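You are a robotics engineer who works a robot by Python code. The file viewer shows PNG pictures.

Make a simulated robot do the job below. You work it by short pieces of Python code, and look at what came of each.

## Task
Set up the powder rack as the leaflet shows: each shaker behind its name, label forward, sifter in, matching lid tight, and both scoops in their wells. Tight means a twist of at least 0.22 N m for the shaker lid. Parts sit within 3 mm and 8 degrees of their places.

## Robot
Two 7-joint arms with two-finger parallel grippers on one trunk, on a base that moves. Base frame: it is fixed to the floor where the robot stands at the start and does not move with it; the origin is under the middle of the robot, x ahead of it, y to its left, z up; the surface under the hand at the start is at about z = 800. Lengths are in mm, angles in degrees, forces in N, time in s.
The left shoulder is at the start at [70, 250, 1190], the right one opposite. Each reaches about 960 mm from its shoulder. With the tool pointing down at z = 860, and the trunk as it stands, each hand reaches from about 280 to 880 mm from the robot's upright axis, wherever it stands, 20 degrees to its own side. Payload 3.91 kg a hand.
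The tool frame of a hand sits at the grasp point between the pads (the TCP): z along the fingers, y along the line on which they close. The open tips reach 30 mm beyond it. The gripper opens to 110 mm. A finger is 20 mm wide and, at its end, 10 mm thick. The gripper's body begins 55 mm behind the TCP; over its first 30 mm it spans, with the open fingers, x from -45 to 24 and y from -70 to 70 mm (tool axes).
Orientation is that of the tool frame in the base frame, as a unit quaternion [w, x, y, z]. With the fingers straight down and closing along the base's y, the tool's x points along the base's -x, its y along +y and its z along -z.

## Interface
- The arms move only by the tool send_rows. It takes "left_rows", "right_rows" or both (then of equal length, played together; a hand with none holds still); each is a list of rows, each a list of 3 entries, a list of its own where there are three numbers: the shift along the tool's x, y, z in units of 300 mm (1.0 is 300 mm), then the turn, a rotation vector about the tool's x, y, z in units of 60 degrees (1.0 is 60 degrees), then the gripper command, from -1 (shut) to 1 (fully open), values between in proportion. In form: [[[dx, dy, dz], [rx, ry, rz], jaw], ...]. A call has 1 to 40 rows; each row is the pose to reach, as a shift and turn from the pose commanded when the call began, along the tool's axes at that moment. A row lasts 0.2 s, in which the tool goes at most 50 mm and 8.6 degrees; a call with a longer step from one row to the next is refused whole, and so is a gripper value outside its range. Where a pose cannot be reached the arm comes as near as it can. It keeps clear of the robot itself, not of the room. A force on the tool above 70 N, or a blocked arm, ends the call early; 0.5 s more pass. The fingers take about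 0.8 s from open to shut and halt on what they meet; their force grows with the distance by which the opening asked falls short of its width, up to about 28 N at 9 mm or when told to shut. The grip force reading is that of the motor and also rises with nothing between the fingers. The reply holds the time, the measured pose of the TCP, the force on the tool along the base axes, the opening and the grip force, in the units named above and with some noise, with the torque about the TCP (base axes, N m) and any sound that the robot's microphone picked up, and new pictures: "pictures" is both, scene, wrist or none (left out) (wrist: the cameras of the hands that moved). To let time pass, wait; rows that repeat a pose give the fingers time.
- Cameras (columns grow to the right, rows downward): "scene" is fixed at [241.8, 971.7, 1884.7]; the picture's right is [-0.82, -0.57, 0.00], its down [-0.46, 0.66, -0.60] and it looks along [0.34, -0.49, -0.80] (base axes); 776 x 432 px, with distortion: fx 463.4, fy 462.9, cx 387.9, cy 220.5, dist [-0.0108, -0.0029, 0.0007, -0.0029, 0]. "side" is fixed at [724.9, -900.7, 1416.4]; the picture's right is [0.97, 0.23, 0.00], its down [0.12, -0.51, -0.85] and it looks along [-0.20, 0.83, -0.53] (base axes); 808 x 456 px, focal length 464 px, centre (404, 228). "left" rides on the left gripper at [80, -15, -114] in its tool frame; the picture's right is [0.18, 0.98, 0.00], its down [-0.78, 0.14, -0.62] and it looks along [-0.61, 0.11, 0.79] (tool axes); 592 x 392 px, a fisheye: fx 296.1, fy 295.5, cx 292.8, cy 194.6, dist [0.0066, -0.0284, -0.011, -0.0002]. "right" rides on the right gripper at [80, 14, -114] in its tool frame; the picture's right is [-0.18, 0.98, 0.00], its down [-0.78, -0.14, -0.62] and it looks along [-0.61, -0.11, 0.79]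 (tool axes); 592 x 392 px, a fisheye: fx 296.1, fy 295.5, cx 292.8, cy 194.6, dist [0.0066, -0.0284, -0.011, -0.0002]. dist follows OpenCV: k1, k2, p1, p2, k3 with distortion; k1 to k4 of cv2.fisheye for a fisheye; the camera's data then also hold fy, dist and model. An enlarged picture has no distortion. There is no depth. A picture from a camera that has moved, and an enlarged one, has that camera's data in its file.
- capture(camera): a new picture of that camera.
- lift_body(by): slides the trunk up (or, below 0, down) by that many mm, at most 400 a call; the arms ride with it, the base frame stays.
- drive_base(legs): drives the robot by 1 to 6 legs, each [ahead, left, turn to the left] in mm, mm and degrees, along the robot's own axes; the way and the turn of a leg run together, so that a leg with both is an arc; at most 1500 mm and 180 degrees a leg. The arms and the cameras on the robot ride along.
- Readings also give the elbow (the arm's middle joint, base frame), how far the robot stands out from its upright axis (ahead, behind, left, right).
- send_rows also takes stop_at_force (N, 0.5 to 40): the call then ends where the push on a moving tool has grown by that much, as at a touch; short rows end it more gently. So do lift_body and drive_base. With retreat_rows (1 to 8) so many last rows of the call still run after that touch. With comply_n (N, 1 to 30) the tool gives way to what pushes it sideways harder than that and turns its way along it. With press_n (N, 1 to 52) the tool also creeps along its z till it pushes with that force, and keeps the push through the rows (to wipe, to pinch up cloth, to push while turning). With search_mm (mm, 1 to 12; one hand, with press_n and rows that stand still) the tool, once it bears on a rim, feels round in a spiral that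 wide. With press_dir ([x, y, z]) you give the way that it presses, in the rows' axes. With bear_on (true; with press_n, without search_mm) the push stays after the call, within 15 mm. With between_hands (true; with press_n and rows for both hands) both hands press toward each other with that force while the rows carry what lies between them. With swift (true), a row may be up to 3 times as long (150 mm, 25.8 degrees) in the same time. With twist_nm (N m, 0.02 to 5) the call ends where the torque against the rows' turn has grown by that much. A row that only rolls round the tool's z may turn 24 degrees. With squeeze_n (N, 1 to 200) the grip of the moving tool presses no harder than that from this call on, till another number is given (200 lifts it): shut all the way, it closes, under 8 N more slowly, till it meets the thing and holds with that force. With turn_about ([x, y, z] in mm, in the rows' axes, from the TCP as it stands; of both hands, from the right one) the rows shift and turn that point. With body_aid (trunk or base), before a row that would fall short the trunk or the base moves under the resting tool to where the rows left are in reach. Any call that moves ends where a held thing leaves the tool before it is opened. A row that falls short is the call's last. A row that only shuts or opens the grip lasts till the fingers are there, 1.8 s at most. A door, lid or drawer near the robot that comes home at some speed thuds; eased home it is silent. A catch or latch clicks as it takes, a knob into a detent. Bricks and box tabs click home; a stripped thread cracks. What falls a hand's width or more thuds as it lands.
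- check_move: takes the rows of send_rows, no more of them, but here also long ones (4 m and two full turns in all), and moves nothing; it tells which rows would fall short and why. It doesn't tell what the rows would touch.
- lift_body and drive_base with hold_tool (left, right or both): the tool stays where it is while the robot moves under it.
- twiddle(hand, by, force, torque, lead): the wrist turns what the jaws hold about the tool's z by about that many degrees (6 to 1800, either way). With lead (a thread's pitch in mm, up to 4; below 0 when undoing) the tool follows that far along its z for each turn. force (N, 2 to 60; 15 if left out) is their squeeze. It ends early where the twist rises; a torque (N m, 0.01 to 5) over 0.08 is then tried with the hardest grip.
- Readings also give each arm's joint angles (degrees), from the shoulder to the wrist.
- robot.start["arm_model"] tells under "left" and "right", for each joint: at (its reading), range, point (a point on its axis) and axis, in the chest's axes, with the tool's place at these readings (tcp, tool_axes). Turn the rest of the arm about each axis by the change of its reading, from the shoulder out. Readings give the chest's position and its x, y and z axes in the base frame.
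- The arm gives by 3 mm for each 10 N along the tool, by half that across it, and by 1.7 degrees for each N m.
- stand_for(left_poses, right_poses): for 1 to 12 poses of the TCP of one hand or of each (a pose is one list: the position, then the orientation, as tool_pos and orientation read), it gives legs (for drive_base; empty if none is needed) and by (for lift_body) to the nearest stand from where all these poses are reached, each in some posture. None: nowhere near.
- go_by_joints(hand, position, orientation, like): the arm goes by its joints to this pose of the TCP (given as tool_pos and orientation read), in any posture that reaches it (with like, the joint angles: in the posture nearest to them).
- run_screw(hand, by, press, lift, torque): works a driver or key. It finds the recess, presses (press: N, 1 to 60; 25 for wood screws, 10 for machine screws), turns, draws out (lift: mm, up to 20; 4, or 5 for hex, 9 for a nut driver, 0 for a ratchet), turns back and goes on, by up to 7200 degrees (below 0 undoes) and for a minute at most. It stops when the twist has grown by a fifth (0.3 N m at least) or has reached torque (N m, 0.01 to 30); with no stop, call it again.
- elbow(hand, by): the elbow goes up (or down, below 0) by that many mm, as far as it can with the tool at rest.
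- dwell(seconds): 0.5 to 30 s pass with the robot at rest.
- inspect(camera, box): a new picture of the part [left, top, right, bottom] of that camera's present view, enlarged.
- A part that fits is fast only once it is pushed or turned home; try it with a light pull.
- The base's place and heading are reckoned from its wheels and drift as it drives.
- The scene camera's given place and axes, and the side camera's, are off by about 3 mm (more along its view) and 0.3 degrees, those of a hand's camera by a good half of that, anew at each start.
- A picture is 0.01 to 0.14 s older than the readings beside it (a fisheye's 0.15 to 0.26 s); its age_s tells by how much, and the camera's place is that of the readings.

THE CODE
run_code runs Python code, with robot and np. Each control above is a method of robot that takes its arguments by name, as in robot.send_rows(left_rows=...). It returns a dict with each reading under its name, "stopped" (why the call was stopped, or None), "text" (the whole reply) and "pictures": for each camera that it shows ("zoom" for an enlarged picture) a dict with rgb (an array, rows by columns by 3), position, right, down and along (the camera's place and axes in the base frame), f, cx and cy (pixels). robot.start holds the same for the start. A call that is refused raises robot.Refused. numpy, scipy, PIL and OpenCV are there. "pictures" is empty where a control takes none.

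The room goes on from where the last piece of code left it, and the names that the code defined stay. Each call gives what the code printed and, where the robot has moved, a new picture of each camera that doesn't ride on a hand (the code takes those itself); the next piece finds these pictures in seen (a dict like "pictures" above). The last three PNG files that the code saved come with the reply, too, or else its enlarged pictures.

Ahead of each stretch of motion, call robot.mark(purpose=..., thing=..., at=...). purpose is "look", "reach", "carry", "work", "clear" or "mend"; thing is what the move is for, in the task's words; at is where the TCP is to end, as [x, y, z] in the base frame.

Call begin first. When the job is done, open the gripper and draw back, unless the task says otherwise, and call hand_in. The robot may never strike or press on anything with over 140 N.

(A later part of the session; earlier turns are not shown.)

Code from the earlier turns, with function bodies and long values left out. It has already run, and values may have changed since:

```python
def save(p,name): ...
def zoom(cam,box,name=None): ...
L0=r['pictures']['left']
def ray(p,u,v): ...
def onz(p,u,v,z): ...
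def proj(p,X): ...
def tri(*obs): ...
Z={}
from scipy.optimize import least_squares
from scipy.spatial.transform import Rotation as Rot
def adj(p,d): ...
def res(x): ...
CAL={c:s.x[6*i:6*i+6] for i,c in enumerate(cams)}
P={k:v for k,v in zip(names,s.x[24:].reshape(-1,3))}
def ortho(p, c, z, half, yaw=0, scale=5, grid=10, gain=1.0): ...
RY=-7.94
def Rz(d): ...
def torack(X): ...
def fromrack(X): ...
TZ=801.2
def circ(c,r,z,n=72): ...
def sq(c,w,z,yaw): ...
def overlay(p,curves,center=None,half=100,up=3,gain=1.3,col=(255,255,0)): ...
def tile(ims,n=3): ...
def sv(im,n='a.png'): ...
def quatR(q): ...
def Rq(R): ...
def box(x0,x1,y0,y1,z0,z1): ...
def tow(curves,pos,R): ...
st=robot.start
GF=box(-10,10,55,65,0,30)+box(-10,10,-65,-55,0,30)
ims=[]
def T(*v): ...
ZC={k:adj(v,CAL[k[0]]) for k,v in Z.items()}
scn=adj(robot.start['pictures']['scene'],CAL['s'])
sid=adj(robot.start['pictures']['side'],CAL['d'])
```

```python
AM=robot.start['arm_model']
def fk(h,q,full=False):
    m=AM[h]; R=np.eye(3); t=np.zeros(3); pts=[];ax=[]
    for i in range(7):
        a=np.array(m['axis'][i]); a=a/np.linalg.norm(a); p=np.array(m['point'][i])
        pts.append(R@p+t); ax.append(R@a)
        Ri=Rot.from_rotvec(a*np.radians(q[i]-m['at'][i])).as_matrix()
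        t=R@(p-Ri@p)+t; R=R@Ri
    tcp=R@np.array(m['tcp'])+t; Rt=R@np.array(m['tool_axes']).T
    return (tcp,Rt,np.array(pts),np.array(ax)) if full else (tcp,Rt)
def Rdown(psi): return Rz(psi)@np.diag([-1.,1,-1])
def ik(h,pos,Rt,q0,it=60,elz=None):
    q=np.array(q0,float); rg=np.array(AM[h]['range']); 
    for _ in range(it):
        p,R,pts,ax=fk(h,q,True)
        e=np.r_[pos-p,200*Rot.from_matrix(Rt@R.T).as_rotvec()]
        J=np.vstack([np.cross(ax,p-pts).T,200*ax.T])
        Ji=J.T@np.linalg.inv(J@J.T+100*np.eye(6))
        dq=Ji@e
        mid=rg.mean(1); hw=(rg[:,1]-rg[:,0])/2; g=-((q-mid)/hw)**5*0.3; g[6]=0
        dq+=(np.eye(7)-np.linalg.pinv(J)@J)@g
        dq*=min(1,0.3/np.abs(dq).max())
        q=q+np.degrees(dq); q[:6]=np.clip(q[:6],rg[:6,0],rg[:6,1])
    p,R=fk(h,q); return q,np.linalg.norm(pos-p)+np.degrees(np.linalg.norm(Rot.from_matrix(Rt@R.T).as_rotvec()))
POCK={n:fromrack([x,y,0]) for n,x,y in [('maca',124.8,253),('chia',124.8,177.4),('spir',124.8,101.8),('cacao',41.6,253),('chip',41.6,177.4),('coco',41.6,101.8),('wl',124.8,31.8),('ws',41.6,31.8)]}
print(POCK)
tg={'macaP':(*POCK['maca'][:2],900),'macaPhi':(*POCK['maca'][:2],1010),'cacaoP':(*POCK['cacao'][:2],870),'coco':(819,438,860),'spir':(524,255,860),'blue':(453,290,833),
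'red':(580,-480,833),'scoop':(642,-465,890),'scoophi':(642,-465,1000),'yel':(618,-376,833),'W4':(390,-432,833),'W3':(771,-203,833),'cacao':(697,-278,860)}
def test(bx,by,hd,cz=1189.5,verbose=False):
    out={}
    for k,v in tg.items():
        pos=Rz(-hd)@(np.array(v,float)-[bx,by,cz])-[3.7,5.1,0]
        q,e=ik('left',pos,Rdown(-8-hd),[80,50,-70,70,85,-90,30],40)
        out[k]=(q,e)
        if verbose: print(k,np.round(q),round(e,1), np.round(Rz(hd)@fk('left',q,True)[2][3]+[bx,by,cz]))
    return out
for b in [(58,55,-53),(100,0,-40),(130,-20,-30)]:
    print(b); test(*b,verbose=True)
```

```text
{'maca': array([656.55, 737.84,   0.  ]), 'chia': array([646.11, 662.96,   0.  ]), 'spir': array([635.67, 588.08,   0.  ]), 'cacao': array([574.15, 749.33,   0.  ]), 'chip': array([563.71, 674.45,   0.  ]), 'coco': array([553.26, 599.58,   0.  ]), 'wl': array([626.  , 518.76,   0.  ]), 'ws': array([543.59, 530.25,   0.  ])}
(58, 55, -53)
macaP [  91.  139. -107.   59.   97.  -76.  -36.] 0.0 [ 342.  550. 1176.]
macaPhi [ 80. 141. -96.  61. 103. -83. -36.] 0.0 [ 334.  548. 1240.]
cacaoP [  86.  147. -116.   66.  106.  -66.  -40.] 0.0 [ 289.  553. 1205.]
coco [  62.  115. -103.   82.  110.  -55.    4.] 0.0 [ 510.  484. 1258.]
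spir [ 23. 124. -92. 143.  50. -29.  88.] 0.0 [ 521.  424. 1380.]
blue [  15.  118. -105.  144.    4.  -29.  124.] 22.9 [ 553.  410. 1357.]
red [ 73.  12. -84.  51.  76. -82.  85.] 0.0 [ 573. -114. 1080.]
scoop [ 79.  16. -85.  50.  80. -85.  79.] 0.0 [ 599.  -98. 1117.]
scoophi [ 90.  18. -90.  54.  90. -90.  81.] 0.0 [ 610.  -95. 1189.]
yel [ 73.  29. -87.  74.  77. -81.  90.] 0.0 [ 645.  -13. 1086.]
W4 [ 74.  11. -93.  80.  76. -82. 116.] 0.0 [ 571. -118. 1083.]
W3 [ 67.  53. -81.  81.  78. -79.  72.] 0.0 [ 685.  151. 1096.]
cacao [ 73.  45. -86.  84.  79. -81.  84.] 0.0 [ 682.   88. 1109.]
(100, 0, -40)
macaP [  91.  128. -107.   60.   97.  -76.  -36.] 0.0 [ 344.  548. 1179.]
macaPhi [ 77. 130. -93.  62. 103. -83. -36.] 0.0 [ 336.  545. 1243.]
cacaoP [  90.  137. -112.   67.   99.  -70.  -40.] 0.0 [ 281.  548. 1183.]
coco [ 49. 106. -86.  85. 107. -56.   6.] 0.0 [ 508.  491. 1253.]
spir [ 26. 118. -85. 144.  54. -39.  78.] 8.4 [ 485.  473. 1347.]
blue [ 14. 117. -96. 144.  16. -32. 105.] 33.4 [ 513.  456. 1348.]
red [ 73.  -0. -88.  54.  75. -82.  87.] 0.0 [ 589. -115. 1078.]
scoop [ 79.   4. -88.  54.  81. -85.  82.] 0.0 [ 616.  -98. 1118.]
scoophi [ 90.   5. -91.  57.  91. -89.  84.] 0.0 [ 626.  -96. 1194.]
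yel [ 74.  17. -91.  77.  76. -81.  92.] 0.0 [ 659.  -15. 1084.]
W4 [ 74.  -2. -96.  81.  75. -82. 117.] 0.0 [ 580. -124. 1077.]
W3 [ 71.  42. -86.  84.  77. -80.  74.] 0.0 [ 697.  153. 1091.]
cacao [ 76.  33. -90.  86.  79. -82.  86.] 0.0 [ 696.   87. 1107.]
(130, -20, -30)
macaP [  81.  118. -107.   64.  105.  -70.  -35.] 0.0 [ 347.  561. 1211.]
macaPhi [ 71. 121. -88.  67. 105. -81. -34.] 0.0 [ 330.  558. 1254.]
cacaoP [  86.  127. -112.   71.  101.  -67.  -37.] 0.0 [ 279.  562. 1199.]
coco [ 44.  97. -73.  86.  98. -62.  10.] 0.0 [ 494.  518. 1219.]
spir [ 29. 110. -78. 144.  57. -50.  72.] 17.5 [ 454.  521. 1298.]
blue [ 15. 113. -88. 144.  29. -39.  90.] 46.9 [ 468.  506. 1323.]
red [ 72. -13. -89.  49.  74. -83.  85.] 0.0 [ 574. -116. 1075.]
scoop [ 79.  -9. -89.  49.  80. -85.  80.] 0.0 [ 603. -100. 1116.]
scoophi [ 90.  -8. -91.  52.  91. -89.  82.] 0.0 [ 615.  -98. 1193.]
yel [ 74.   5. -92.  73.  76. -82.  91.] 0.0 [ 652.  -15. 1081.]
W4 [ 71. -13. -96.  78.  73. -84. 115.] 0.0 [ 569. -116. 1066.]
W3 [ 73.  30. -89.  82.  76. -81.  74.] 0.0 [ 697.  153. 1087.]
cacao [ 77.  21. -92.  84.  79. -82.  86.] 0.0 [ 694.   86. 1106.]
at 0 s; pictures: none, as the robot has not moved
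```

```python
def rows_to(p0,R0,poses):
    out=[]
    for p,R,j in poses:
        out.append([list(map(float,R0.T@(np.array(p)-p0)/300)),list(map(float,np.degrees(Rot.from_matrix(R0.T@R).as_rotvec())/60)),float(j)])
    return out
p0=np.array(st['left_tool_pos']); R0=quatR(st['left_orientation'])
def virt(bx,by,hd,seq):
    poses=[(Rz(-hd)@(np.array(v[:3],float)-[bx,by,0])+[1.2,-3.3,0],Rdown(v[3]-hd),1) for v in seq]
    r=robot.check_move(left_rows=rows_to(p0,R0,poses)); return r
r=virt(60,-10,-38,[(524,255,980,-35),(524,255,860,-35),(524,255,1000,-35),(636,588,1000,-8),(636,588,900,-8),(636,588,1000,-8),(453,290,950,-8),(453,290,833,-8),(453,290,1000,-8),(657,738,1010,-8),(657,738,900,-8),(574,749,1000,-8),(574,749,870,-8)])
print(r)
r=virt(60,-10,-38,[(580,0,1000,-8),(580,-480,1000,-8),(580,-480,833,-8),(642,-465,1000,-8),(642,-465,890,-8),(390,-432,1000,-8),(390,-432,833,-8)])
print(r['text'])
for b in [(60,-10,-38)]:
    print(b, Rz(b[2])@[70,250,0]+[b[0],b[1],0]); test(*b,verbose=True)
```

```text
{'stopped': None, 'text': 'left hand would fall short: row 1, 3, 7, 8, 9, 10 (row 1: joint 4 at its end (1 is at the shoulder); short by 12.0 mm and 0.0 degrees; another posture of the arm reaches the last pose; with body_aid the robot looks for a place from which the rows are in reach)', 'left hand would fall short': 'row 1, 3, 7, 8, 9, 10 (row 1: joint 4 at its end (1 is at the shoulder); short by 12.0 mm and 0.0 degrees; another posture of the arm reaches the last pose; with body_aid the robot looks for a place from which the rows are in reach)', 'pictures': {}}
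left hand would fall short: row 2, 3, 4, 5, 6, 7 (row 2: the arm would meet the other arm; short by 133.0 mm and 0.0 degrees; another posture of the arm reaches the last pose; with body_aid the robot looks for a place from which the rows are in reach)
(60, -10, -38) [269.08 143.91   0.  ]
macaP [  95.  119. -109.   51.   97.  -78.  -38.] 0.0 [ 348.  537. 1167.]
macaPhi [ 77. 121. -91.  54. 103. -84. -38.] 0.0 [ 340.  537. 1233.]
cacaoP [  96.  129. -111.   60.   95.  -74.  -39.] 0.0 [ 274.  545. 1160.]
coco [ 46.  99. -79.  75. 106. -61.   2.] 0.0 [ 488.  477. 1223.]
spir [ 31. 116. -81. 139.  67. -43.  65.] 0.0 [ 430.  484. 1326.]
blue [ 19. 117. -90. 143.  39. -31.  86.] 0.0 [ 446.  466. 1348.]
red [ 73.  -2. -86.  48.  75. -82.  81.] 0.0 [ 545. -116. 1078.]
scoop [ 79.   1. -86.  46.  80. -85.  74.] 0.0 [ 568. -104. 1116.]
scoophi [ 90.   3. -90.  49.  90. -90.  76.] 0.0 [ 580. -100. 1189.]
yel [ 74.  16. -89.  71.  77. -81.  86.] 0.0 [ 616.  -12. 1083.]
W4 [ 74.  -0. -95.  80.  75. -82. 112.] 0.0 [ 553. -108. 1078.]
W3 [ 71.  39. -85.  75.  78. -80.  67.] 0.0 [ 652.  142. 1089.]
cacao [ 76.  31. -89.  79.  79. -82.  79.] 0.0 [ 651.   84. 1106.]
at 0 s; pictures: scene, side
```

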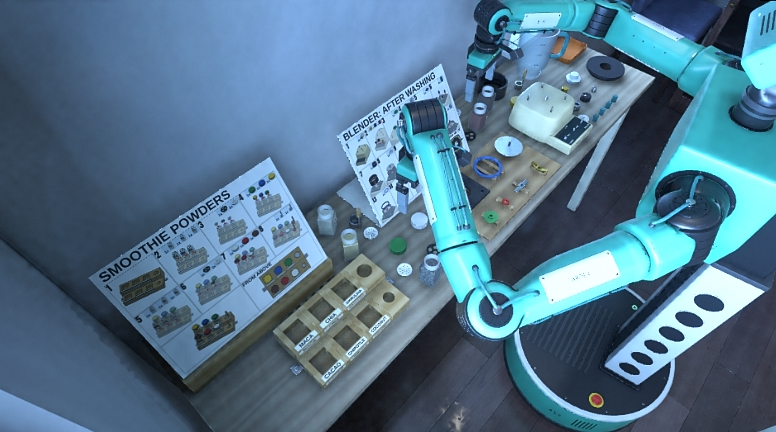

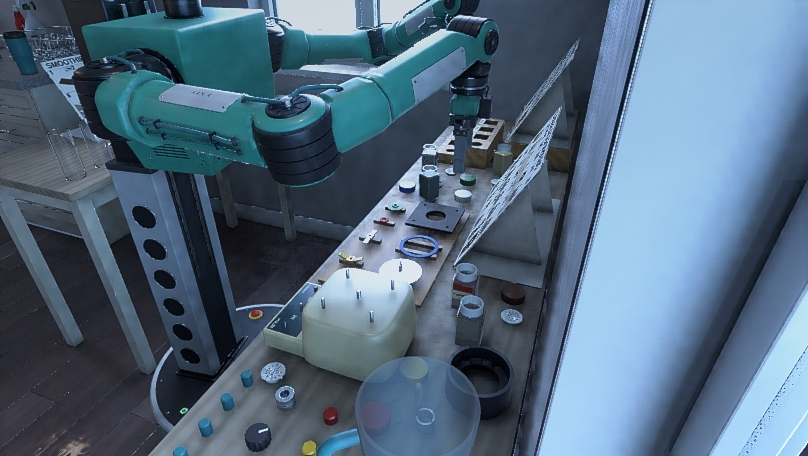

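```python
np.set_printoptions(precision=4,suppress=True)
for i in range(3):
    r=robot.capture(camera='left'); p=r['pictures']['left']
    print(p['position'],p['right'],p['along'],[ (k,v) for k,v in r.items() if k not in('pictures',)])
np.set_printoptions(precision=2,suppress=True)
print('rear table feet',onz(sid,155,373,0),onz(sid,72,345,0),onz(sid,230,226,0),onz(sid,292,238,0))
for z in (750,800,900): print(z,onz(sid,115,172,z),onz(sid,75,200,z),onz(sid,0,170,z))
print('chair',onz(scn,680,25,450),onz(scn,645,70,450),onz(scn,720,45,450),'table leg',onz(scn,572,208,0), 'table end',onz(scn,655,75,TZ))
zoom('scene',[560,0,776,160],'a.png'); zoom('side',[0,0,320,380],'b.png')
```

```text
[ 490.   367.4 1220.3] [-0.179   0.9838 -0.0008] [ 0.6043  0.1094 -0.7892] [('stopped', None), ('text', 'taken'), ('taken', '')]
[ 490.   367.4 1220.3] [-0.179   0.9838 -0.0008] [ 0.6043  0.1094 -0.7892] [('stopped', None), ('text', 'taken'), ('taken', '')]
[ 490.   367.4 1220.3] [-0.179   0.9838 -0.0008] [ 0.6043  0.1094 -0.7892] [('stopped', None), ('text', 'taken'), ('taken', '')]
rear table feet [-493.61   80.51    0.  ] [-925.01  128.37    0.  ] [-800.73 1129.07    0.  ] [-391.79 1093.55    0.  ]
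750 [-567.36  283.47  750.  ] [-535.08   83.51  750.  ] [-962.2   205.12  750.  ]
800 [-471.    195.02  800.  ] [-441.13    9.99  800.  ] [-836.34  122.52  800.  ]
900 [-278.28   18.11  900.  ] [-253.23 -137.03  900.  ] [-584.61  -42.68  900.  ]
chair [  274.63 -1997.16   450.  ] [  314.69 -1447.37   450.  ] [   41.67 -1922.17   450.  ] table leg [ 299.91 -786.82    0.  ] table end [ 254.93 -846.05  801.2 ]
at 0 s; pictures: a.png, b.png
```

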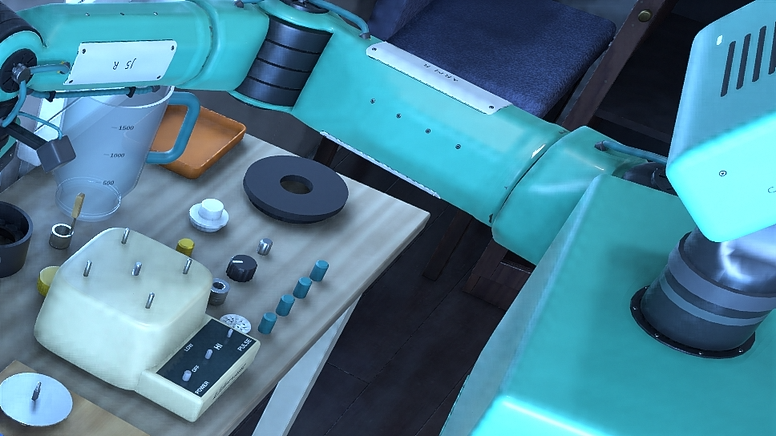

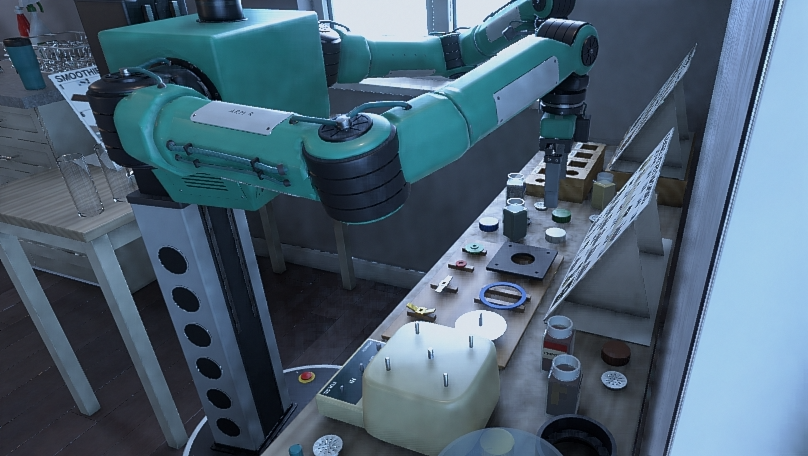

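```python
from scipy.ndimage import map_coordinates, gaussian_filter
from scipy.optimize import minimize
def grads(p,s=1.2):
    key='_g%s'%s
    if key not in p:
        im=np.sqrt(p['rgb'].astype(float)+10)
        p[key]=[(gaussian_filter(im[...,c],s,order=(0,1)),gaussian_filter(im[...,c],s,order=(1,0))) for c in range(3)]
    return p[key]
def escore(p,curves,s=1.2,cap=0.5):
    G=grads(p,s); tot=[]
    for C in curves:
        uv=proj(p,C); t=np.gradient(uv,axis=0); t/=np.linalg.norm(t,axis=1)[:,None]+1e-9
        g=np.zeros(len(uv))
        for gx,gy in G:
            g+=(map_coordinates(gx,uv.T[::-1],order=1)*-t[:,1]+map_coordinates(gy,uv.T[::-1],order=1)*t[:,0])**2
        tot.append(np.tanh(np.sqrt(g/3)/cap))
    return np.concatenate(tot).mean()
def efit(pics,model,x0,rng,s=(3,1.3),n=7):
    import itertools
    pics=pics if isinstance(pics,list) else [pics]
    x0=np.array(x0,float); rng=np.array(rng,float)
    f=lambda x,ss: -np.mean([escore(p,model(x,p),ss,cap=0.7/ss) for p in pics])
    gs=[np.linspace(-r,r,n) for r in rng]
    best=min((x0+np.array(d) for d in itertools.product(*gs)),key=lambda x:f(x,s[0]))
    for ss in s:
        sim=np.vstack([best]+[best+np.eye(len(x0))[i]*rng[i]/(n if ss==s[-1] else n/2) for i in range(len(x0))])
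        r=minimize(f,best,args=(ss,),method='Nelder-Mead',options=dict(initial_simplex=sim,xatol=0.02,fatol=1e-5)); best=r.x
    return best,round(-r.fun,2)
def seg(a,b,n=20): return np.linspace(a,b,n)
JW=44.;JS=74.;JH=91.3
def jarcurves(c,yaw,z0,w=JW):
    a=sq(c,w,z0,yaw); b=sq(c,w,z0+JS,yaw); out=[]
    for i in range(4):
        out+=[seg(a[i]*.9+a[i+1]*.1,a[i]*.1+a[i+1]*.9,12),seg(b[i]*.9+b[i+1]*.1,b[i]*.1+b[i+1]*.9,12)]
    a=sq(c,w-1.7,z0,yaw); b=sq(c,w-1.7,z0+JS,yaw)
    for i in range(4): out.append(seg(a[i],b[i],12))
    return out+[circ(c,20,z0+JH,40),circ(c,17.5,z0+JH,40)]
JAR={'spir':[524.2,254.8,145],'chia':[496.2,408.4,0],'maca':[715.2,466,42],'coco':[819.2,438.2,175],'chip':[676.5,-183.5,-95],'cacao':[696.9,-277.9,-3]}
views={'spir':['l1','d3'],'chia':['l1','s3'],'maca':['l2','s5'],'coco':['l2','s5'],'chip':['r1','d2'],'cacao':['r1','d2']}
ims=[]
for k in JAR:
    x,sc=efit([ZC[v] for v in views[k]],lambda x,p:jarcurves(x[:2],x[2],TZ),JAR[k],[1,1,12],s=(2,1.3),n=5)
    print(k,x,sc); JAR[k]=x
    for v in views[k]: ims.append(overlay(ZC[v],jarcurves(x[:2],x[2],TZ),[x[0],x[1],TZ+45],half=130,up=1.3))
sv(tile(ims,4))
```

```text
spir [524.9  254.29 145.82] 0.42
chia [496.63 407.85   1.07] 0.45
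maca [715.54 465.7   45.4 ] 0.38
coco [818.62 438.71 176.59] 0.23
chip [ 676.47 -183.98 -101.89] 0.29
cacao [ 696.36 -278.4     1.33] 0.31
at 0 s; pictures: a.png
```

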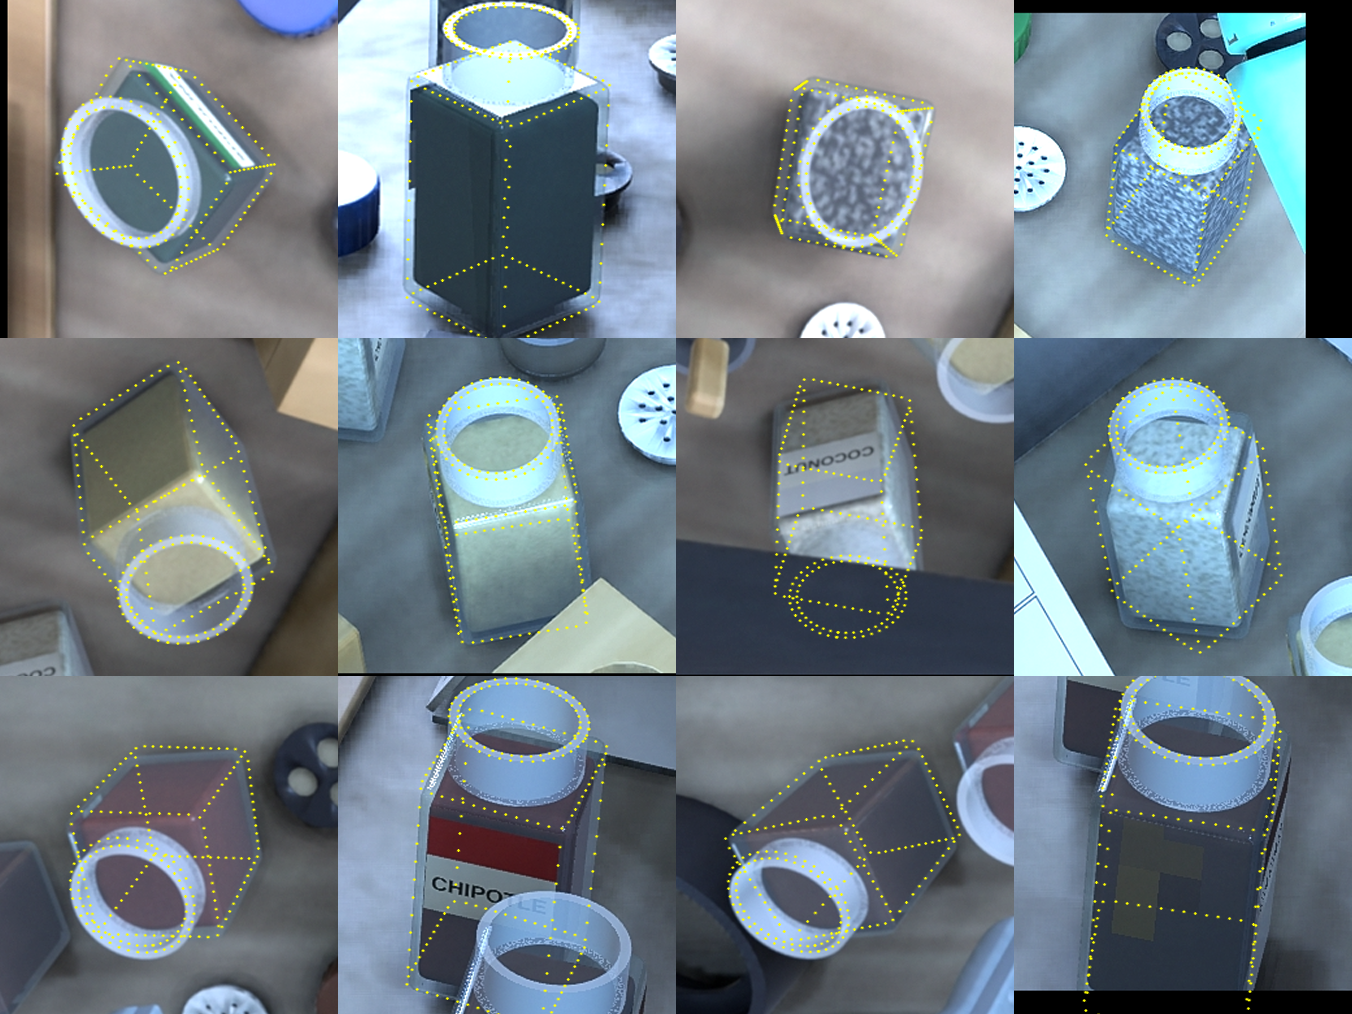

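```python
LOG=[]
CMD={}
def meas(r,h='left'): return np.array(r[h+'_tool_pos'],float),quatR(r[h+'_orientation'])
def psi_of(R): return np.degrees(np.arctan2(-R[1,0],-R[0,0]))
def rep(r,h='left'):
    p,R=meas(r,h)
    print('t',r['time_s'],'pos',p,'psi %.1f'%psi_of(R),'tilt',np.degrees(R[:2,2]),'w',r[h+'_width'],'gf',r[h+'_grip_force'],'F',r[h+'_wrist_force'],'T',r[h+'_wrist_torque'],'q',r[h+'_joint angles'],'stop',r['stopped'])
    known=['stopped','text','time_s','pictures','trunk travel left (down, up)','robot x, y, heading','stands out','chest position','chest axes']
    ex={k:v for k,v in r.items() if k not in known and not any(k==a+'_'+b for a in('left','right') for b in('tool_pos','orientation','wrist_force','wrist_torque','width','grip_force','joint angles','elbow'))}
    if ex: print(ex)
robot.mark(purpose='reach',thing='maca shaker',at=[715,466,872])
r=robot.drive_base(legs=[[30,100,0]]); LOG.append(r); print(r['text'])
r2=robot.capture(camera='left'); L1=r2['pictures']['left']; save(L1,'a.png'); print({k:v for k,v in L1.items() if k!='rgb'})
```

```text
time_s: 1.6
left_tool_pos: [602.9, 487.3, 1106.1]
left_orientation: [-0.001, -0.002, 1.0, -0.002]
left_wrist_force: [-0.3, -0.1, -0.4]
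left_wrist_torque: [-0.04, -0.01, -0.02]
left_width: 110.0
left_grip_force: 0.0
left_joint angles: [75.1, 57.3, -52.9, 100.3, 85.9, -115.2, 39.4]
left_elbow: [322.8, 683.3, 1141.2]
right_tool_pos: [678.1, 49.2, 1086.1]
right_orientation: [-0.002, -0.002, 1.0, -0.002]
right_wrist_force: [-0.7, -0.3, -0.6]
right_wrist_torque: [-0.03, 0.0, -0.03]
right_width: 110.1
right_grip_force: 0.0
right_joint angles: [90.4, 19.7, -77.0, 81.7, -91.7, 103.1, -118.1]
right_elbow: [487.0, -259.9, 1199.5]
trunk travel left (down, up): [-625.0, 315.0]
robot x, y, heading: [32.3, 102.3, 0.3]
stands out: [699.0, 290.0, 666.0, 442.0]
chest position: [36.4, 105.8, 1189.0]
chest axes: [[1.0, 0.0031, -0.0047], [-0.0032, 1.0, -0.0026], [0.0047, 0.0026, 1.0]]
{'position': array([ 521.2,  474. , 1220.4]), 'right': array([-0.18,  0.98, -0.  ]), 'down': array([0.78, 0.15, 0.61]), 'along': array([ 0.6 ,  0.11, -0.79]), 'f': 296.1, 'cx': 292.8, 'cy': 194.6, 'fy': 295.5, 'dist': array([ 0.01, -0.03, -0.01, -0.  ]), 'model': 'fisheye', 'age_s': 0.201}
at 2 s; pictures: scene, side, a.png
```

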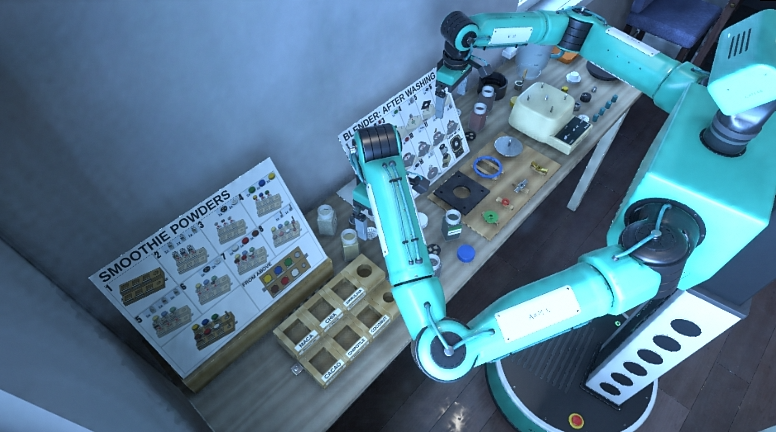

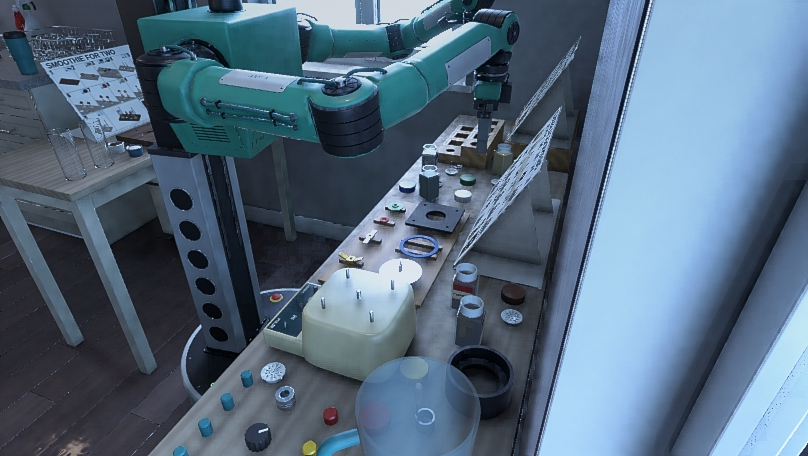

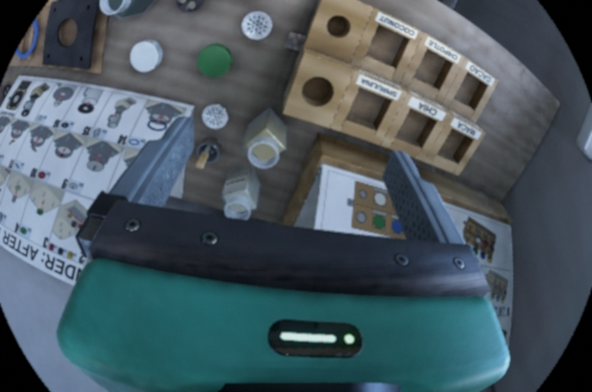

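```python
Z['m1']=zoom('left',[275,0,410,135]); Z['m2']=zoom('left',[380,20,510,180]); Z['m3']=zoom('left',[180,80,320,220]); Z['m4']=zoom('left',[120,0,280,110])
def adjhand(p,d):
    # d: correction in the camera's own axes (right,down,along), mm and degrees
    q={k:v for k,v in p.items()}; R=np.array([p['right'],p['down'],p['along']]).T
    U,_,V=np.linalg.svd(R); R=U@V
    q['position']=np.array(p['position'])+R@d[:3]; R2=R@Rot.from_rotvec(np.radians(d[3:6])).as_matrix()
    q['right'],q['down'],q['along']=R2.T
    return q
PW=47.2; ZL=836.8; ZH=870.7
def rackcurves(dx=0,dy=0,dyaw=0,which=None):
    out=[]
    for n,c in POCK.items():
        if which and n not in which: continue
        z=ZH if n in('maca','chia','spir','wl') else ZL
        if n[0]=='w': out.append(circ(c,19.8 if n=='wl' else 15.5,z,40))
        else:
            a=sq(c,PW,z,RY); out+=[seg(a[i]*.92+a[i+1]*.08,a[i]*.08+a[i+1]*.92,14) for i in range(4)]
    c0=np.array([600,640,0.])
    return [(C-c0)@Rz(dyaw).T+c0+[dx,dy,0] for C in out]
Rc=np.array([L0['right'],L0['down'],L0['along']]).T
CL=np.r_[Rc.T@CAL['l'][:3],Rc.T@CAL['l'][3:]]
cv_=rackcurves()+[circ(P['W1'],20,811),circ(P['W2'],20,811),circ(P['green'],23.5,819),circ(P['white'],23.5,819),circ(P['maca'],20,892.5),circ(JAR['coco'],20,892.5)]
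sv(tile([overlay(adjhand(Z[k],CL),cv_,up=1.15) for k in('m1','m2','m3','m4')],2))
```

```text
at 2 s; pictures: a.png
```

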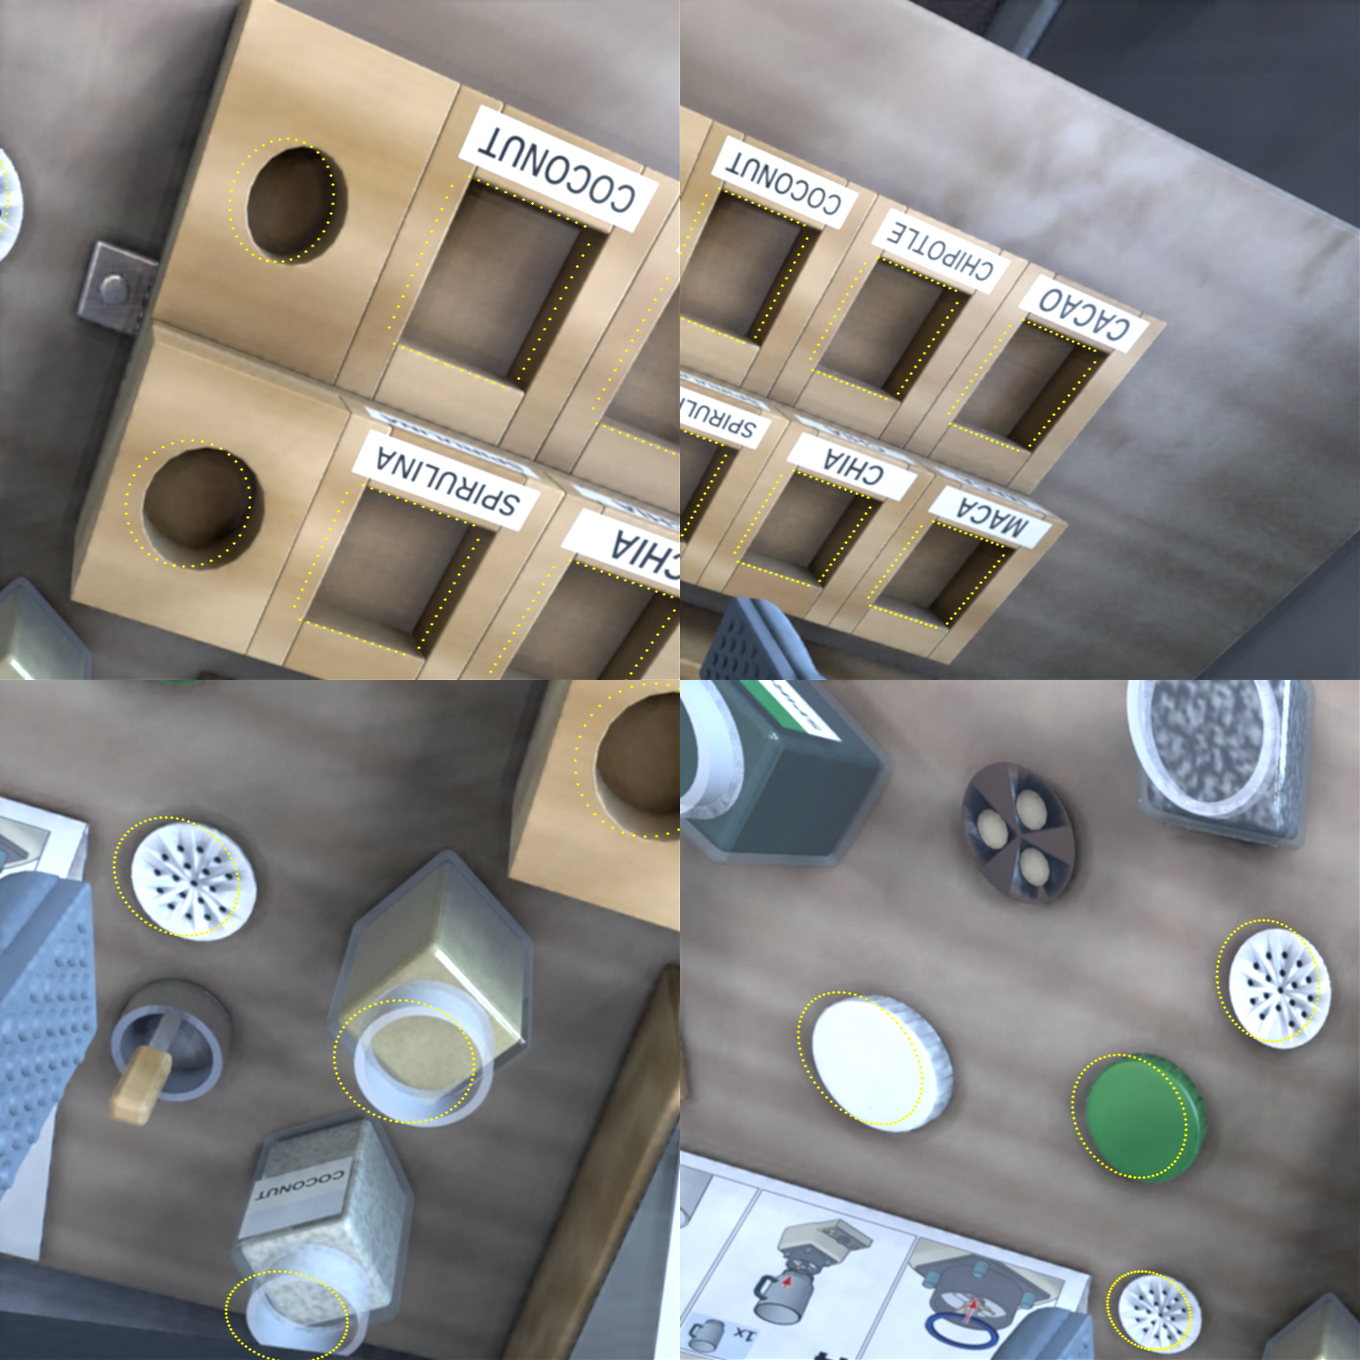

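```python
C0=np.array([600.,400,0])
def picW(p,cal,so,dp=None):
    # hand picture -> world, with mount correction cal and stand offset so (base->world)
    q=adjhand(p,cal); R=Rz(so[2])
    q['position']=R@(q['position']-C0)+C0+[so[0],so[1],0]
    for k in('right','down','along'): q[k]=R@q[k]
    if dp is not None: q=adj(q,dp)
    return q
def findedges(p,curves,win,s=1.2,thr=0.12,pol=0):
    G=grads(p,s); H,W=p['rgb'].shape[:2]; out=[]
    offs=np.arange(-win,win+.01,0.25)
    for C in curves:
        uv=proj(p,C); t=np.gradient(uv,axis=0); t/=np.linalg.norm(t,axis=1)[:,None]+1e-9; n=np.c_[-t[:,1],t[:,0]]
        S=uv[:,None,:]+offs[None,:,None]*n[:,None,:]
        g=np.zeros(S.shape[:2]); gm=np.zeros(S.shape[:2])
        for gx,gy in G:
            a=map_coordinates(gx,[S[...,1],S[...,0]],order=1)*n[:,:1]+map_coordinates(gy,[S[...,1],S[...,0]],order=1)*n[:,1:]
            g+=a**2; gm+=a
        g=np.sqrt(g/3)
        if pol: g=g*(np.sign(gm)==pol)
        gw=g*np.exp(-0.5*(offs/(win*1.0))**2); i=gw.argmax(1); k=np.arange(len(uv))
        ok=(g[k,i]>thr)&(i>0)&(i<len(offs)-1)&(uv[:,0]>6)&(uv[:,0]<W-6)&(uv[:,1]>6)&(uv[:,1]<H-6)
        # refine on the unweighted response
        for j in k[ok]:
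            while 0<i[j]<len(offs)-1 and max(g[j,i[j]-1],g[j,i[j]+1])>g[j,i[j]]: i[j]+= 1 if g[j,i[j]+1]>g[j,i[j]-1] else -1
        ok&=(i>0)&(i<len(offs)-1)
        out.append((ok,S[k,i],n))
    return out
PAR=dict(rx=498.0,ry=504.5,ryaw=-7.94,zL=836.8,zH=870.7,pw=47.2,px0=41.6,px1=124.8,py0=101.8,pp=75.6,wy=31.8,wl=19.8,ws=15.5,lw=60.5,l0=-39.6,l1=-25.6,
 zS=811.,rS=20.,zC=819.,rC=23.3,zJ=892.5,rJ=20.,rJi=17.5)
SIG=dict(rx=3,ry=3,ryaw=.5,zL=2,zH=2,pw=.5,px0=.01,px1=.5,py0=.01,pp=.3,wy=.5,wl=.5,ws=.5,lw=1,l0=1,l1=1,zS=2,rS=.3,zC=2,rC=.5,zJ=2,rJ=.3,rJi=.3)
IT={'W1':'S','W2':'S','W3':'S','W4':'S','K1':'S','K2':'S','green':'C','white':'C','brown':'C','blue':'C','yellow':'C','red':'C','Jmaca':'J','Jchia':'J','Jspir':'J','Jcoco':'J','Jchip':'J','Jcacao':'J'}
pos0={k:P[k][:2] for k in('W1','W2','W3','W4','K2','green','white','brown')}
pos0.update(K1=[532.8,329.6],blue=[453.4,290.3],yellow=[618.2,-376.6],red=[579.8,-479.7],**{'J'+k:v[:2] for k,v in JAR.items()})
for k,v in pos0.items(): PAR[k+'x'],PAR[k+'y']=map(float,v); SIG[k+'x']=SIG[k+'y']=5
for i in range(6):
    PAR['cl%d'%i]=float(CL[i]); SIG['cl%d'%i]=1.7 if i<3 else .2
    for c in 'sdr': PAR['c%s%d'%(c,i)]=float(CAL[c][i]); SIG['c%s%d'%(c,i)]=(3 if i<3 else .3)*(0.6 if c=='r' else 1)
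for s_ in (1,2):
    for i in range(3): PAR['so%d_%d'%(s_,i)]=0.; SIG['so%d_%d'%(s_,i)]=10 if i<2 else 1
PAR['so1_1']=-5.; PAR['so1_0']=-1.
PRIOR=dict(PAR)
for k in PRIOR:
    if k[0]=='c' and k[2].isdigit() or k.startswith('so'): PRIOR[k]=0.
SLOT={'maca':(1,2),'chia':(1,1),'spir':(1,0),'cacao':(0,2),'chip':(0,1),'coco':(0,0),'wl':(1,-1),'ws':(0,-1)}
def rk(Q,X): return np.array(X,float)@Rz(Q['ryaw']).T+[Q['rx'],Q['ry'],0]
def slot(n,Q=None):
    Q=Q or PAR; i,j=SLOT[n]
    return rk(Q,[Q['px%d'%i],Q['wy'] if j<0 else Q['py0']+j*Q['pp'],Q['zH'] if i else Q['zL']])
def rect(c,x0,x1,y0,y1,yaw,n=10):
    a=np.array([[x1,y1,0],[x1,y0,0],[x0,y0,0],[x0,y1,0],[x1,y1,0]])@Rz(yaw).T+c
    return [seg(a[i]*.9+a[i+1]*.1,a[i]*.1+a[i+1]*.9,n) for i in range(4)]
def arc(c,r,z,a0,a1,n=30):
    t=np.radians(np.linspace(a0,a1,n)); return np.c_[c[0]+r*np.cos(t),c[1]+r*np.sin(t),np.full(n,z)]
def feat(Q,f,campos=None):
    if f.startswith('L_'): return rect(slot(f[2:],Q)+[0,0,.2],Q['l0'],Q['l1'],-Q['lw']/2,Q['lw']/2,Q['ryaw'])
    if f.startswith('P_'): h=Q['pw']/2; return rect(slot(f[2:],Q),-h,h,-h,h,Q['ryaw'])
    if f in('wl','ws'): c=slot(f,Q); return [circ(c,Q[f],c[2],36)]
    t=IT[f]; c=[Q[f+'x'],Q[f+'y']]; z=Q.get(f+'z',Q['z'+t])
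    a=np.degrees(np.arctan2(c[1]-campos[1],c[0]-campos[0]))
    if t=='J': return [arc(c,Q['rJ'],z,a-100,a+100),arc(c,Q['rJi'],z,a+100,a+260,20)]
    if t=='S': return [arc(c,Q['rS'],z,a-100,a+100),arc(c,Q['rS'],z-Q.get('tS',2.),a+110,a+250,20)]
    return [arc(c,Q['rC'],z-.5,a-90,a+90),arc(c,Q['rC']+.3,z-17.5,a+110,a+250,20)]
PICS=[]
def addpic(name,p,kind,stand,feats):
    global PICS
    PICS=[e for e in PICS if e['name']!=name]+[dict(name=name,p=p,kind=kind,stand=stand,feats=feats)]
def getpic(e,Q=None):
    Q=Q or PAR; c=np.array([Q['c%s%d'%(e['kind'],i)] for i in range(6)])
    grads(e['p'],1.2)
    if e['kind']!='l': return adj(e['p'],c)
    so=[Q['so%d_%d'%(e['stand'],i)] for i in range(3)] if e['stand'] else [0,0,0]
    g=e.get('grp'); dp=np.array([Q['n%s_%d'%(g,i)] for i in range(6)]) if g else None
    return picW(e['p'],c,so,dp)
def curves_of(e,Q): return [C for f in e['feats'] for C in feat(Q,f,e['p']['position'])]
EXTRA=[]
def solve(free,pics=None,wins=(6,3),verbose=True):
    es=[e for e in PICS if pics is None or e['name'] in pics]
    for win in wins:
        for e in es: e['ed']=findedges(getpic(e),curves_of(e,PAR),win)
        def res(x):
            Q=dict(PAR); Q.update(zip(free,x)); r=[np.array([(Q[k]-PRIOR[k])/SIG[k] for k in free])]
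            for e in es:
                p=getpic(e,Q); Cs=curves_of(e,Q); uv=proj(p,np.vstack(Cs))
                ok=np.concatenate([a[0] for a in e['ed']]); tg=np.vstack([a[1] for a in e['ed']]); n=np.vstack([a[2] for a in e['ed']])
                d=((uv-tg)*n).sum(1)[ok]; e['rms']=(np.median(np.abs(d)) if len(d) else -1,ok.mean())
                r.append(np.sign(d)*np.sqrt(np.log1p((d/1.5)**2))*0.5)
            for f in EXTRA: r.append(f(Q))
            return np.concatenate(r)
        s=least_squares(res,[PAR[k] for k in free],x_scale=[SIG[k] for k in free],max_nfev=25); res(s.x)
        PAR.update(zip(free,map(float,s.x)))
    if verbose:
        print({k:round(PAR[k],2) for k in free}); print({e['name']:tuple(np.round(e['rms'],2).tolist()) for e in es})
def show(names,n=2,up=1.1,fn='a.png'):
    sv(tile([overlay(getpic(e),curves_of(e,PAR),up=up,gain=1.1,col=(255,0,0)) for nm in names for e in PICS if e['name']==nm],n),fn)
LP=lambda *n:[a+b for b in n for a in('L_','P_')]
addpic('m1',Z['m1'],'l',1,LP('coco','spir')+['wl','ws']); addpic('m2',Z['m2'],'l',1,LP('chip','cacao','chia','maca'))
addpic('m3',Z['m3'],'l',1,['W2','Jmaca']); addpic('m4',Z['m4'],'l',1,['W1','W2','green','white','K1'])
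addpic('l1',Z['l1'],'l',0,['W1','W2','green','white','K1','Jspir','Jchia']); addpic('l2',Z['l2'],'l',0,['W2','Jmaca'])
addpic('l4',Z['l4'],'l',0,LP('coco')+['L_spir','wl','ws']); addpic('l5',Z['l5'],'l',0,LP('coco','chip','cacao','chia','maca'))
addpic('s3',Z['s3'],'s',0,LP('coco','spir','chia')+['wl','ws','W1','Jchia']); addpic('s4',Z['s4'],'s',0,LP('coco','chip','cacao','chia','maca'))
addpic('s5',Z['s5'],'s',0,['Jmaca','Jcoco','W2','green']); addpic('d3',Z['d3'],'d',0,['Jspir','blue','white','green'])
addpic('d1',Z['d1'],'d',0,['Jchia','Jspir','Jmaca','P_maca','P_chia','P_spir'])
solve(['so1_0','so1_1','so1_2'],['m1','m2','m3','m4'],wins=(8,5,3))
show(['m1','m2','m3','m4'])
```

```text
{'so1_0': -1.28, 'so1_1': -4.79, 'so1_2': -0.28}
{'m1': (0.78, 0.91), 'm2': (0.73, 0.99), 'm3': (0.72, 0.99), 'm4': (0.74, 0.96)}
at 2 s; pictures: a.png
```

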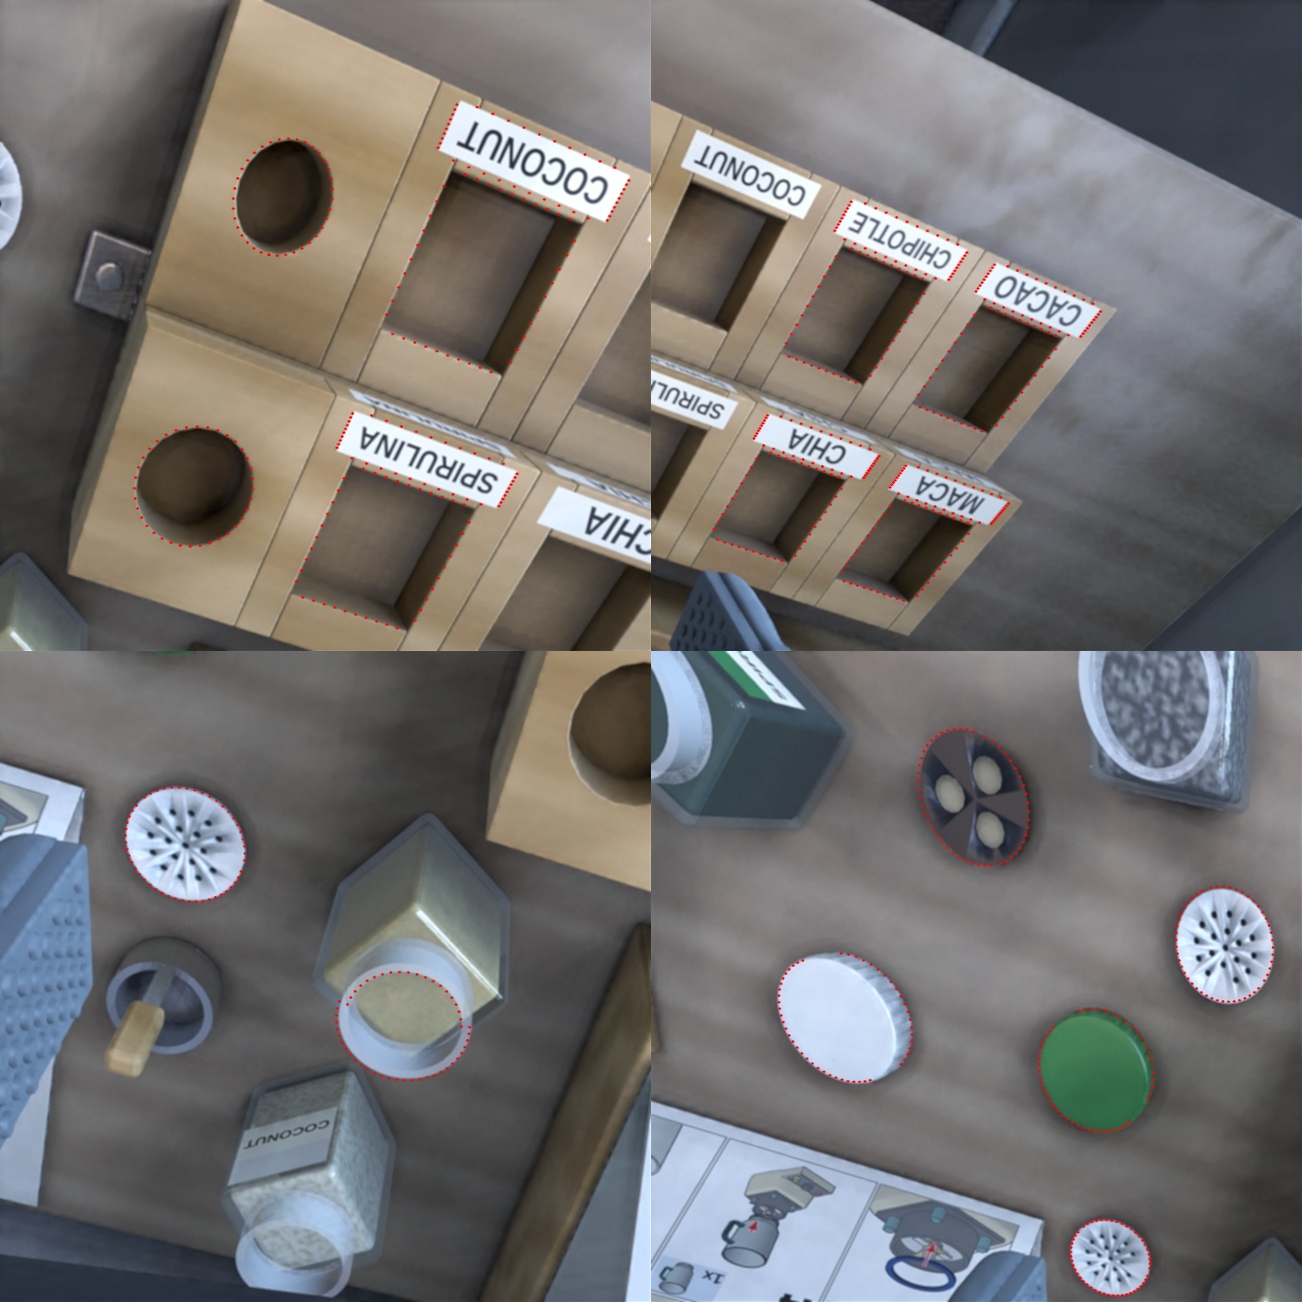

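```python
STAND=1
def so_(): return np.array([PAR['so%d_%d'%(STAND,i)] for i in range(3)])
def w2b(X): s=so_(); return Rz(-s[2])@(np.array(X,float)-C0-[s[0],s[1],0])+C0
def b2w(X): s=so_(); return Rz(s[2])@(np.array(X,float)-C0)+C0+[s[0],s[1],0]
def dense(wps,blend=40):
    # wps rows: x,y,z,psi,width,speed(0..1 of the leg that ends here)
    W=np.array(wps,float); pts=[W[0]]; n=len(W)
    L=[np.linalg.norm(W[i+1,:3]-W[i,:3]) for i in range(n-1)]
    bl=np.broadcast_to(blend,(max(n-2,1),))
    cur=W[0]
    def line(a,b,v):
        S=np.linspace(a,b,60)[1:]; S[:,5]=v; return list(S)
    for i in range(1,n):
        if i<n-1 and min(L[i-1],L[i])>1e-3:
            b=bl[i-1]
            fa=min(b/L[i-1],0.9 if i==1 else .5); fb=min(b/L[i],0.9 if i==n-2 else .5)
            A=W[i]+(W[i-1]-W[i])*fa; B=W[i]+(W[i+1]-W[i])*fb
            pts+=line(cur,A,W[i,5])
            for t in np.linspace(0,1,40)[1:]:
                q=(1-t)**2*A+2*t*(1-t)*W[i]+t*t*B; q[5]=W[i,5]*(1-t)+W[i+1,5]*t; pts.append(q)
            cur=B
        else: pts+=line(cur,W[i],W[i,5]); cur=W[i]
    return np.array(pts)
def timed(D,N=None,up=(.4,.75),down=(.75,.45,.18),mm=47.,deg=8.2):
    d=np.diff(D,axis=0)
    c=np.maximum.reduce([np.linalg.norm(d[:,:3],axis=1)/mm/D[1:,5],np.abs(d[:,3])/deg,np.abs(d[:,4])/26.])+1e-9
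    s=np.r_[0,np.cumsum(c)]
    k=max(0,int(np.ceil(s[-1]-sum(up)-sum(down))))
    if N: k=max(k,N-len(up)-len(down))
    v=np.r_[up,np.ones(k),down]
    if s[-1]<1.0 and not N: v=np.array([.6,.4]) if s[-1]>.25 else np.array([1.])
    u=np.cumsum(v)/v.sum()*s[-1]
    return np.array([np.interp(u,s,D[:,j]) for j in range(5)]).T
S=dict(pos=None,psi=None,w=110.)
TILT=np.eye(3)
def jaw(w): return float(np.clip(w/55.-1,-1,1))
def plan(wps,blend=40,**kw):
    a=np.r_[b2w(S['pos']),S['psi']+so_()[2],S['w'],1]
    W=[a]
    for w in wps:
        w=list(w); w+= [None]*(5-len(w)); 
        if len(w)<6: w.append(1)
        W.append([W[-1][i] if v is None else v for i,v in enumerate(w)])
    return timed(dense(W,blend),**kw)
def mkrows(T):
    return rows_to(S['pos'],S['R'],[(w2b(t[:3]),TILT@Rdown(t[3]-so_()[2]),jaw(t[4])) for t in T])
def resync(r):
    p,R=meas(r); ps=psi_of(R); ps+=360*np.round((S['psi']-ps)/360) if S['psi'] is not None else 0
    S.update(pos=p,R=R,psi=ps)
def run(T,check=True,quiet=False,**kw):
    T=np.array(T); r=None
    for i in range(0,len(T),40):
        t=T[i:i+40]; rows=mkrows(t)
        if check:
            c=robot.check_move(left_rows=rows)
            if 'would fall short' in c['text']: raise RuntimeError(c['text'])
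        r=robot.send_rows(left_rows=rows,**kw); LOG.append(r)
        S.update(pos=w2b(t[-1,:3]),psi=t[-1,3]-so_()[2],w=t[-1,4]); S['R']=TILT@Rdown(S['psi'])
        if r['stopped']:
            print('STOPPED',r['stopped']); resync(r); break
    if not quiet: rep(r); print('world',b2w(meas(r)[0]),'cmd',b2w(S['pos']))
    return r
def go(wps,blend=40,**kw): return run(plan(wps,blend),**kw)
resync(LOG[-1])
m=[PAR['Jmacax'],PAR['Jmacay']]
T=plan([[*m,965,-42,70]],N=13)
pr,Rr=meas(LOG[-1],'right')
Tr=timed(dense([[*pr,0,110,1],[502,-328,1086,-30,110,1]]),N=len(T))
rr=rows_to(pr,Rr,[(t[:3],Rdown(t[3]),1) for t in Tr])
print(len(T),len(Tr)); c=robot.check_move(left_rows=mkrows(T),right_rows=rr); print(c['text'])
if 'would fall short' not in c['text'] and len(T)==len(Tr):
    robot.mark(purpose='reach',thing='maca shaker',at=list(w2b([*m,866])))
    r=run(T,right_rows=rr); print(r['text'])
    r2=robot.capture(camera='left'); L2=r2['pictures']['left']; save(L2,'a.png'); print(L2['position'])
```

```text
13 13
every row is in reach
t 5.3 pos [713.2 469.  966.5] psi -41.5 tilt [-0.03  0.25] w 70.9 gf 0.1 F [-0.1, -0.1, -0.2] T [-0.05, 0.01, 0.01] q [75.7, 46.9, -71.2, 78.7, 78.6, -96.1, -12.1] stop None
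{"left joints allow a turn about the tool's z of": [160.0, -190.0], "right joints allow a turn about the tool's z of": [280.0, -60.0]}
world [712.26 463.65 966.5 ] cmd [715.54 465.7  965.  ]
time_s: 5.3
left_tool_pos: [713.2, 469.0, 966.5]
left_orientation: [-0.001, 0.354, 0.935, 0.002]
left_wrist_force: [-0.1, -0.1, -0.2]
left_wrist_torque: [-0.05, 0.01, 0.01]
left_width: 70.9
left_grip_force: 0.1
left_joint angles: [75.7, 46.9, -71.2, 78.7, 78.6, -96.1, -12.1]
left_elbow: [378.3, 633.2, 1125.9]
right_tool_pos: [498.4, -330.3, 1084.2]
right_orientation: [0.001, 0.26, 0.966, 0.004]
right_wrist_force: [-0.5, 0.1, 0.1]
right_wrist_torque: [0.0, 0.0, 0.04]
right_width: 110.1
right_grip_force: 0.0
right_joint angles: [88.0, 79.0, -73.6, 116.1, -83.9, 102.6, -112.1]
right_elbow: [195.4, -534.3, 1190.9]
left joints allow a turn about the tool's z of: [160.0, -190.0]
right joints allow a turn about the tool's z of: [280.0, -60.0]
trunk travel left (down, up): [-625.0, 315.0]
robot x, y, heading: [32.2, 102.0, 0.2]
stands out: [739.0, 290.0, 609.0, 714.0]
chest position: [35.5, 102.0, 1188.1]
chest axes: [[1.0, 0.0026, -0.0035], [-0.0026, 1.0, 0.0004], [0.0035, -0.0003, 1.0]]
[ 643.   510.8 1082. ]
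at 5 s; pictures: scene, side, a.png
```

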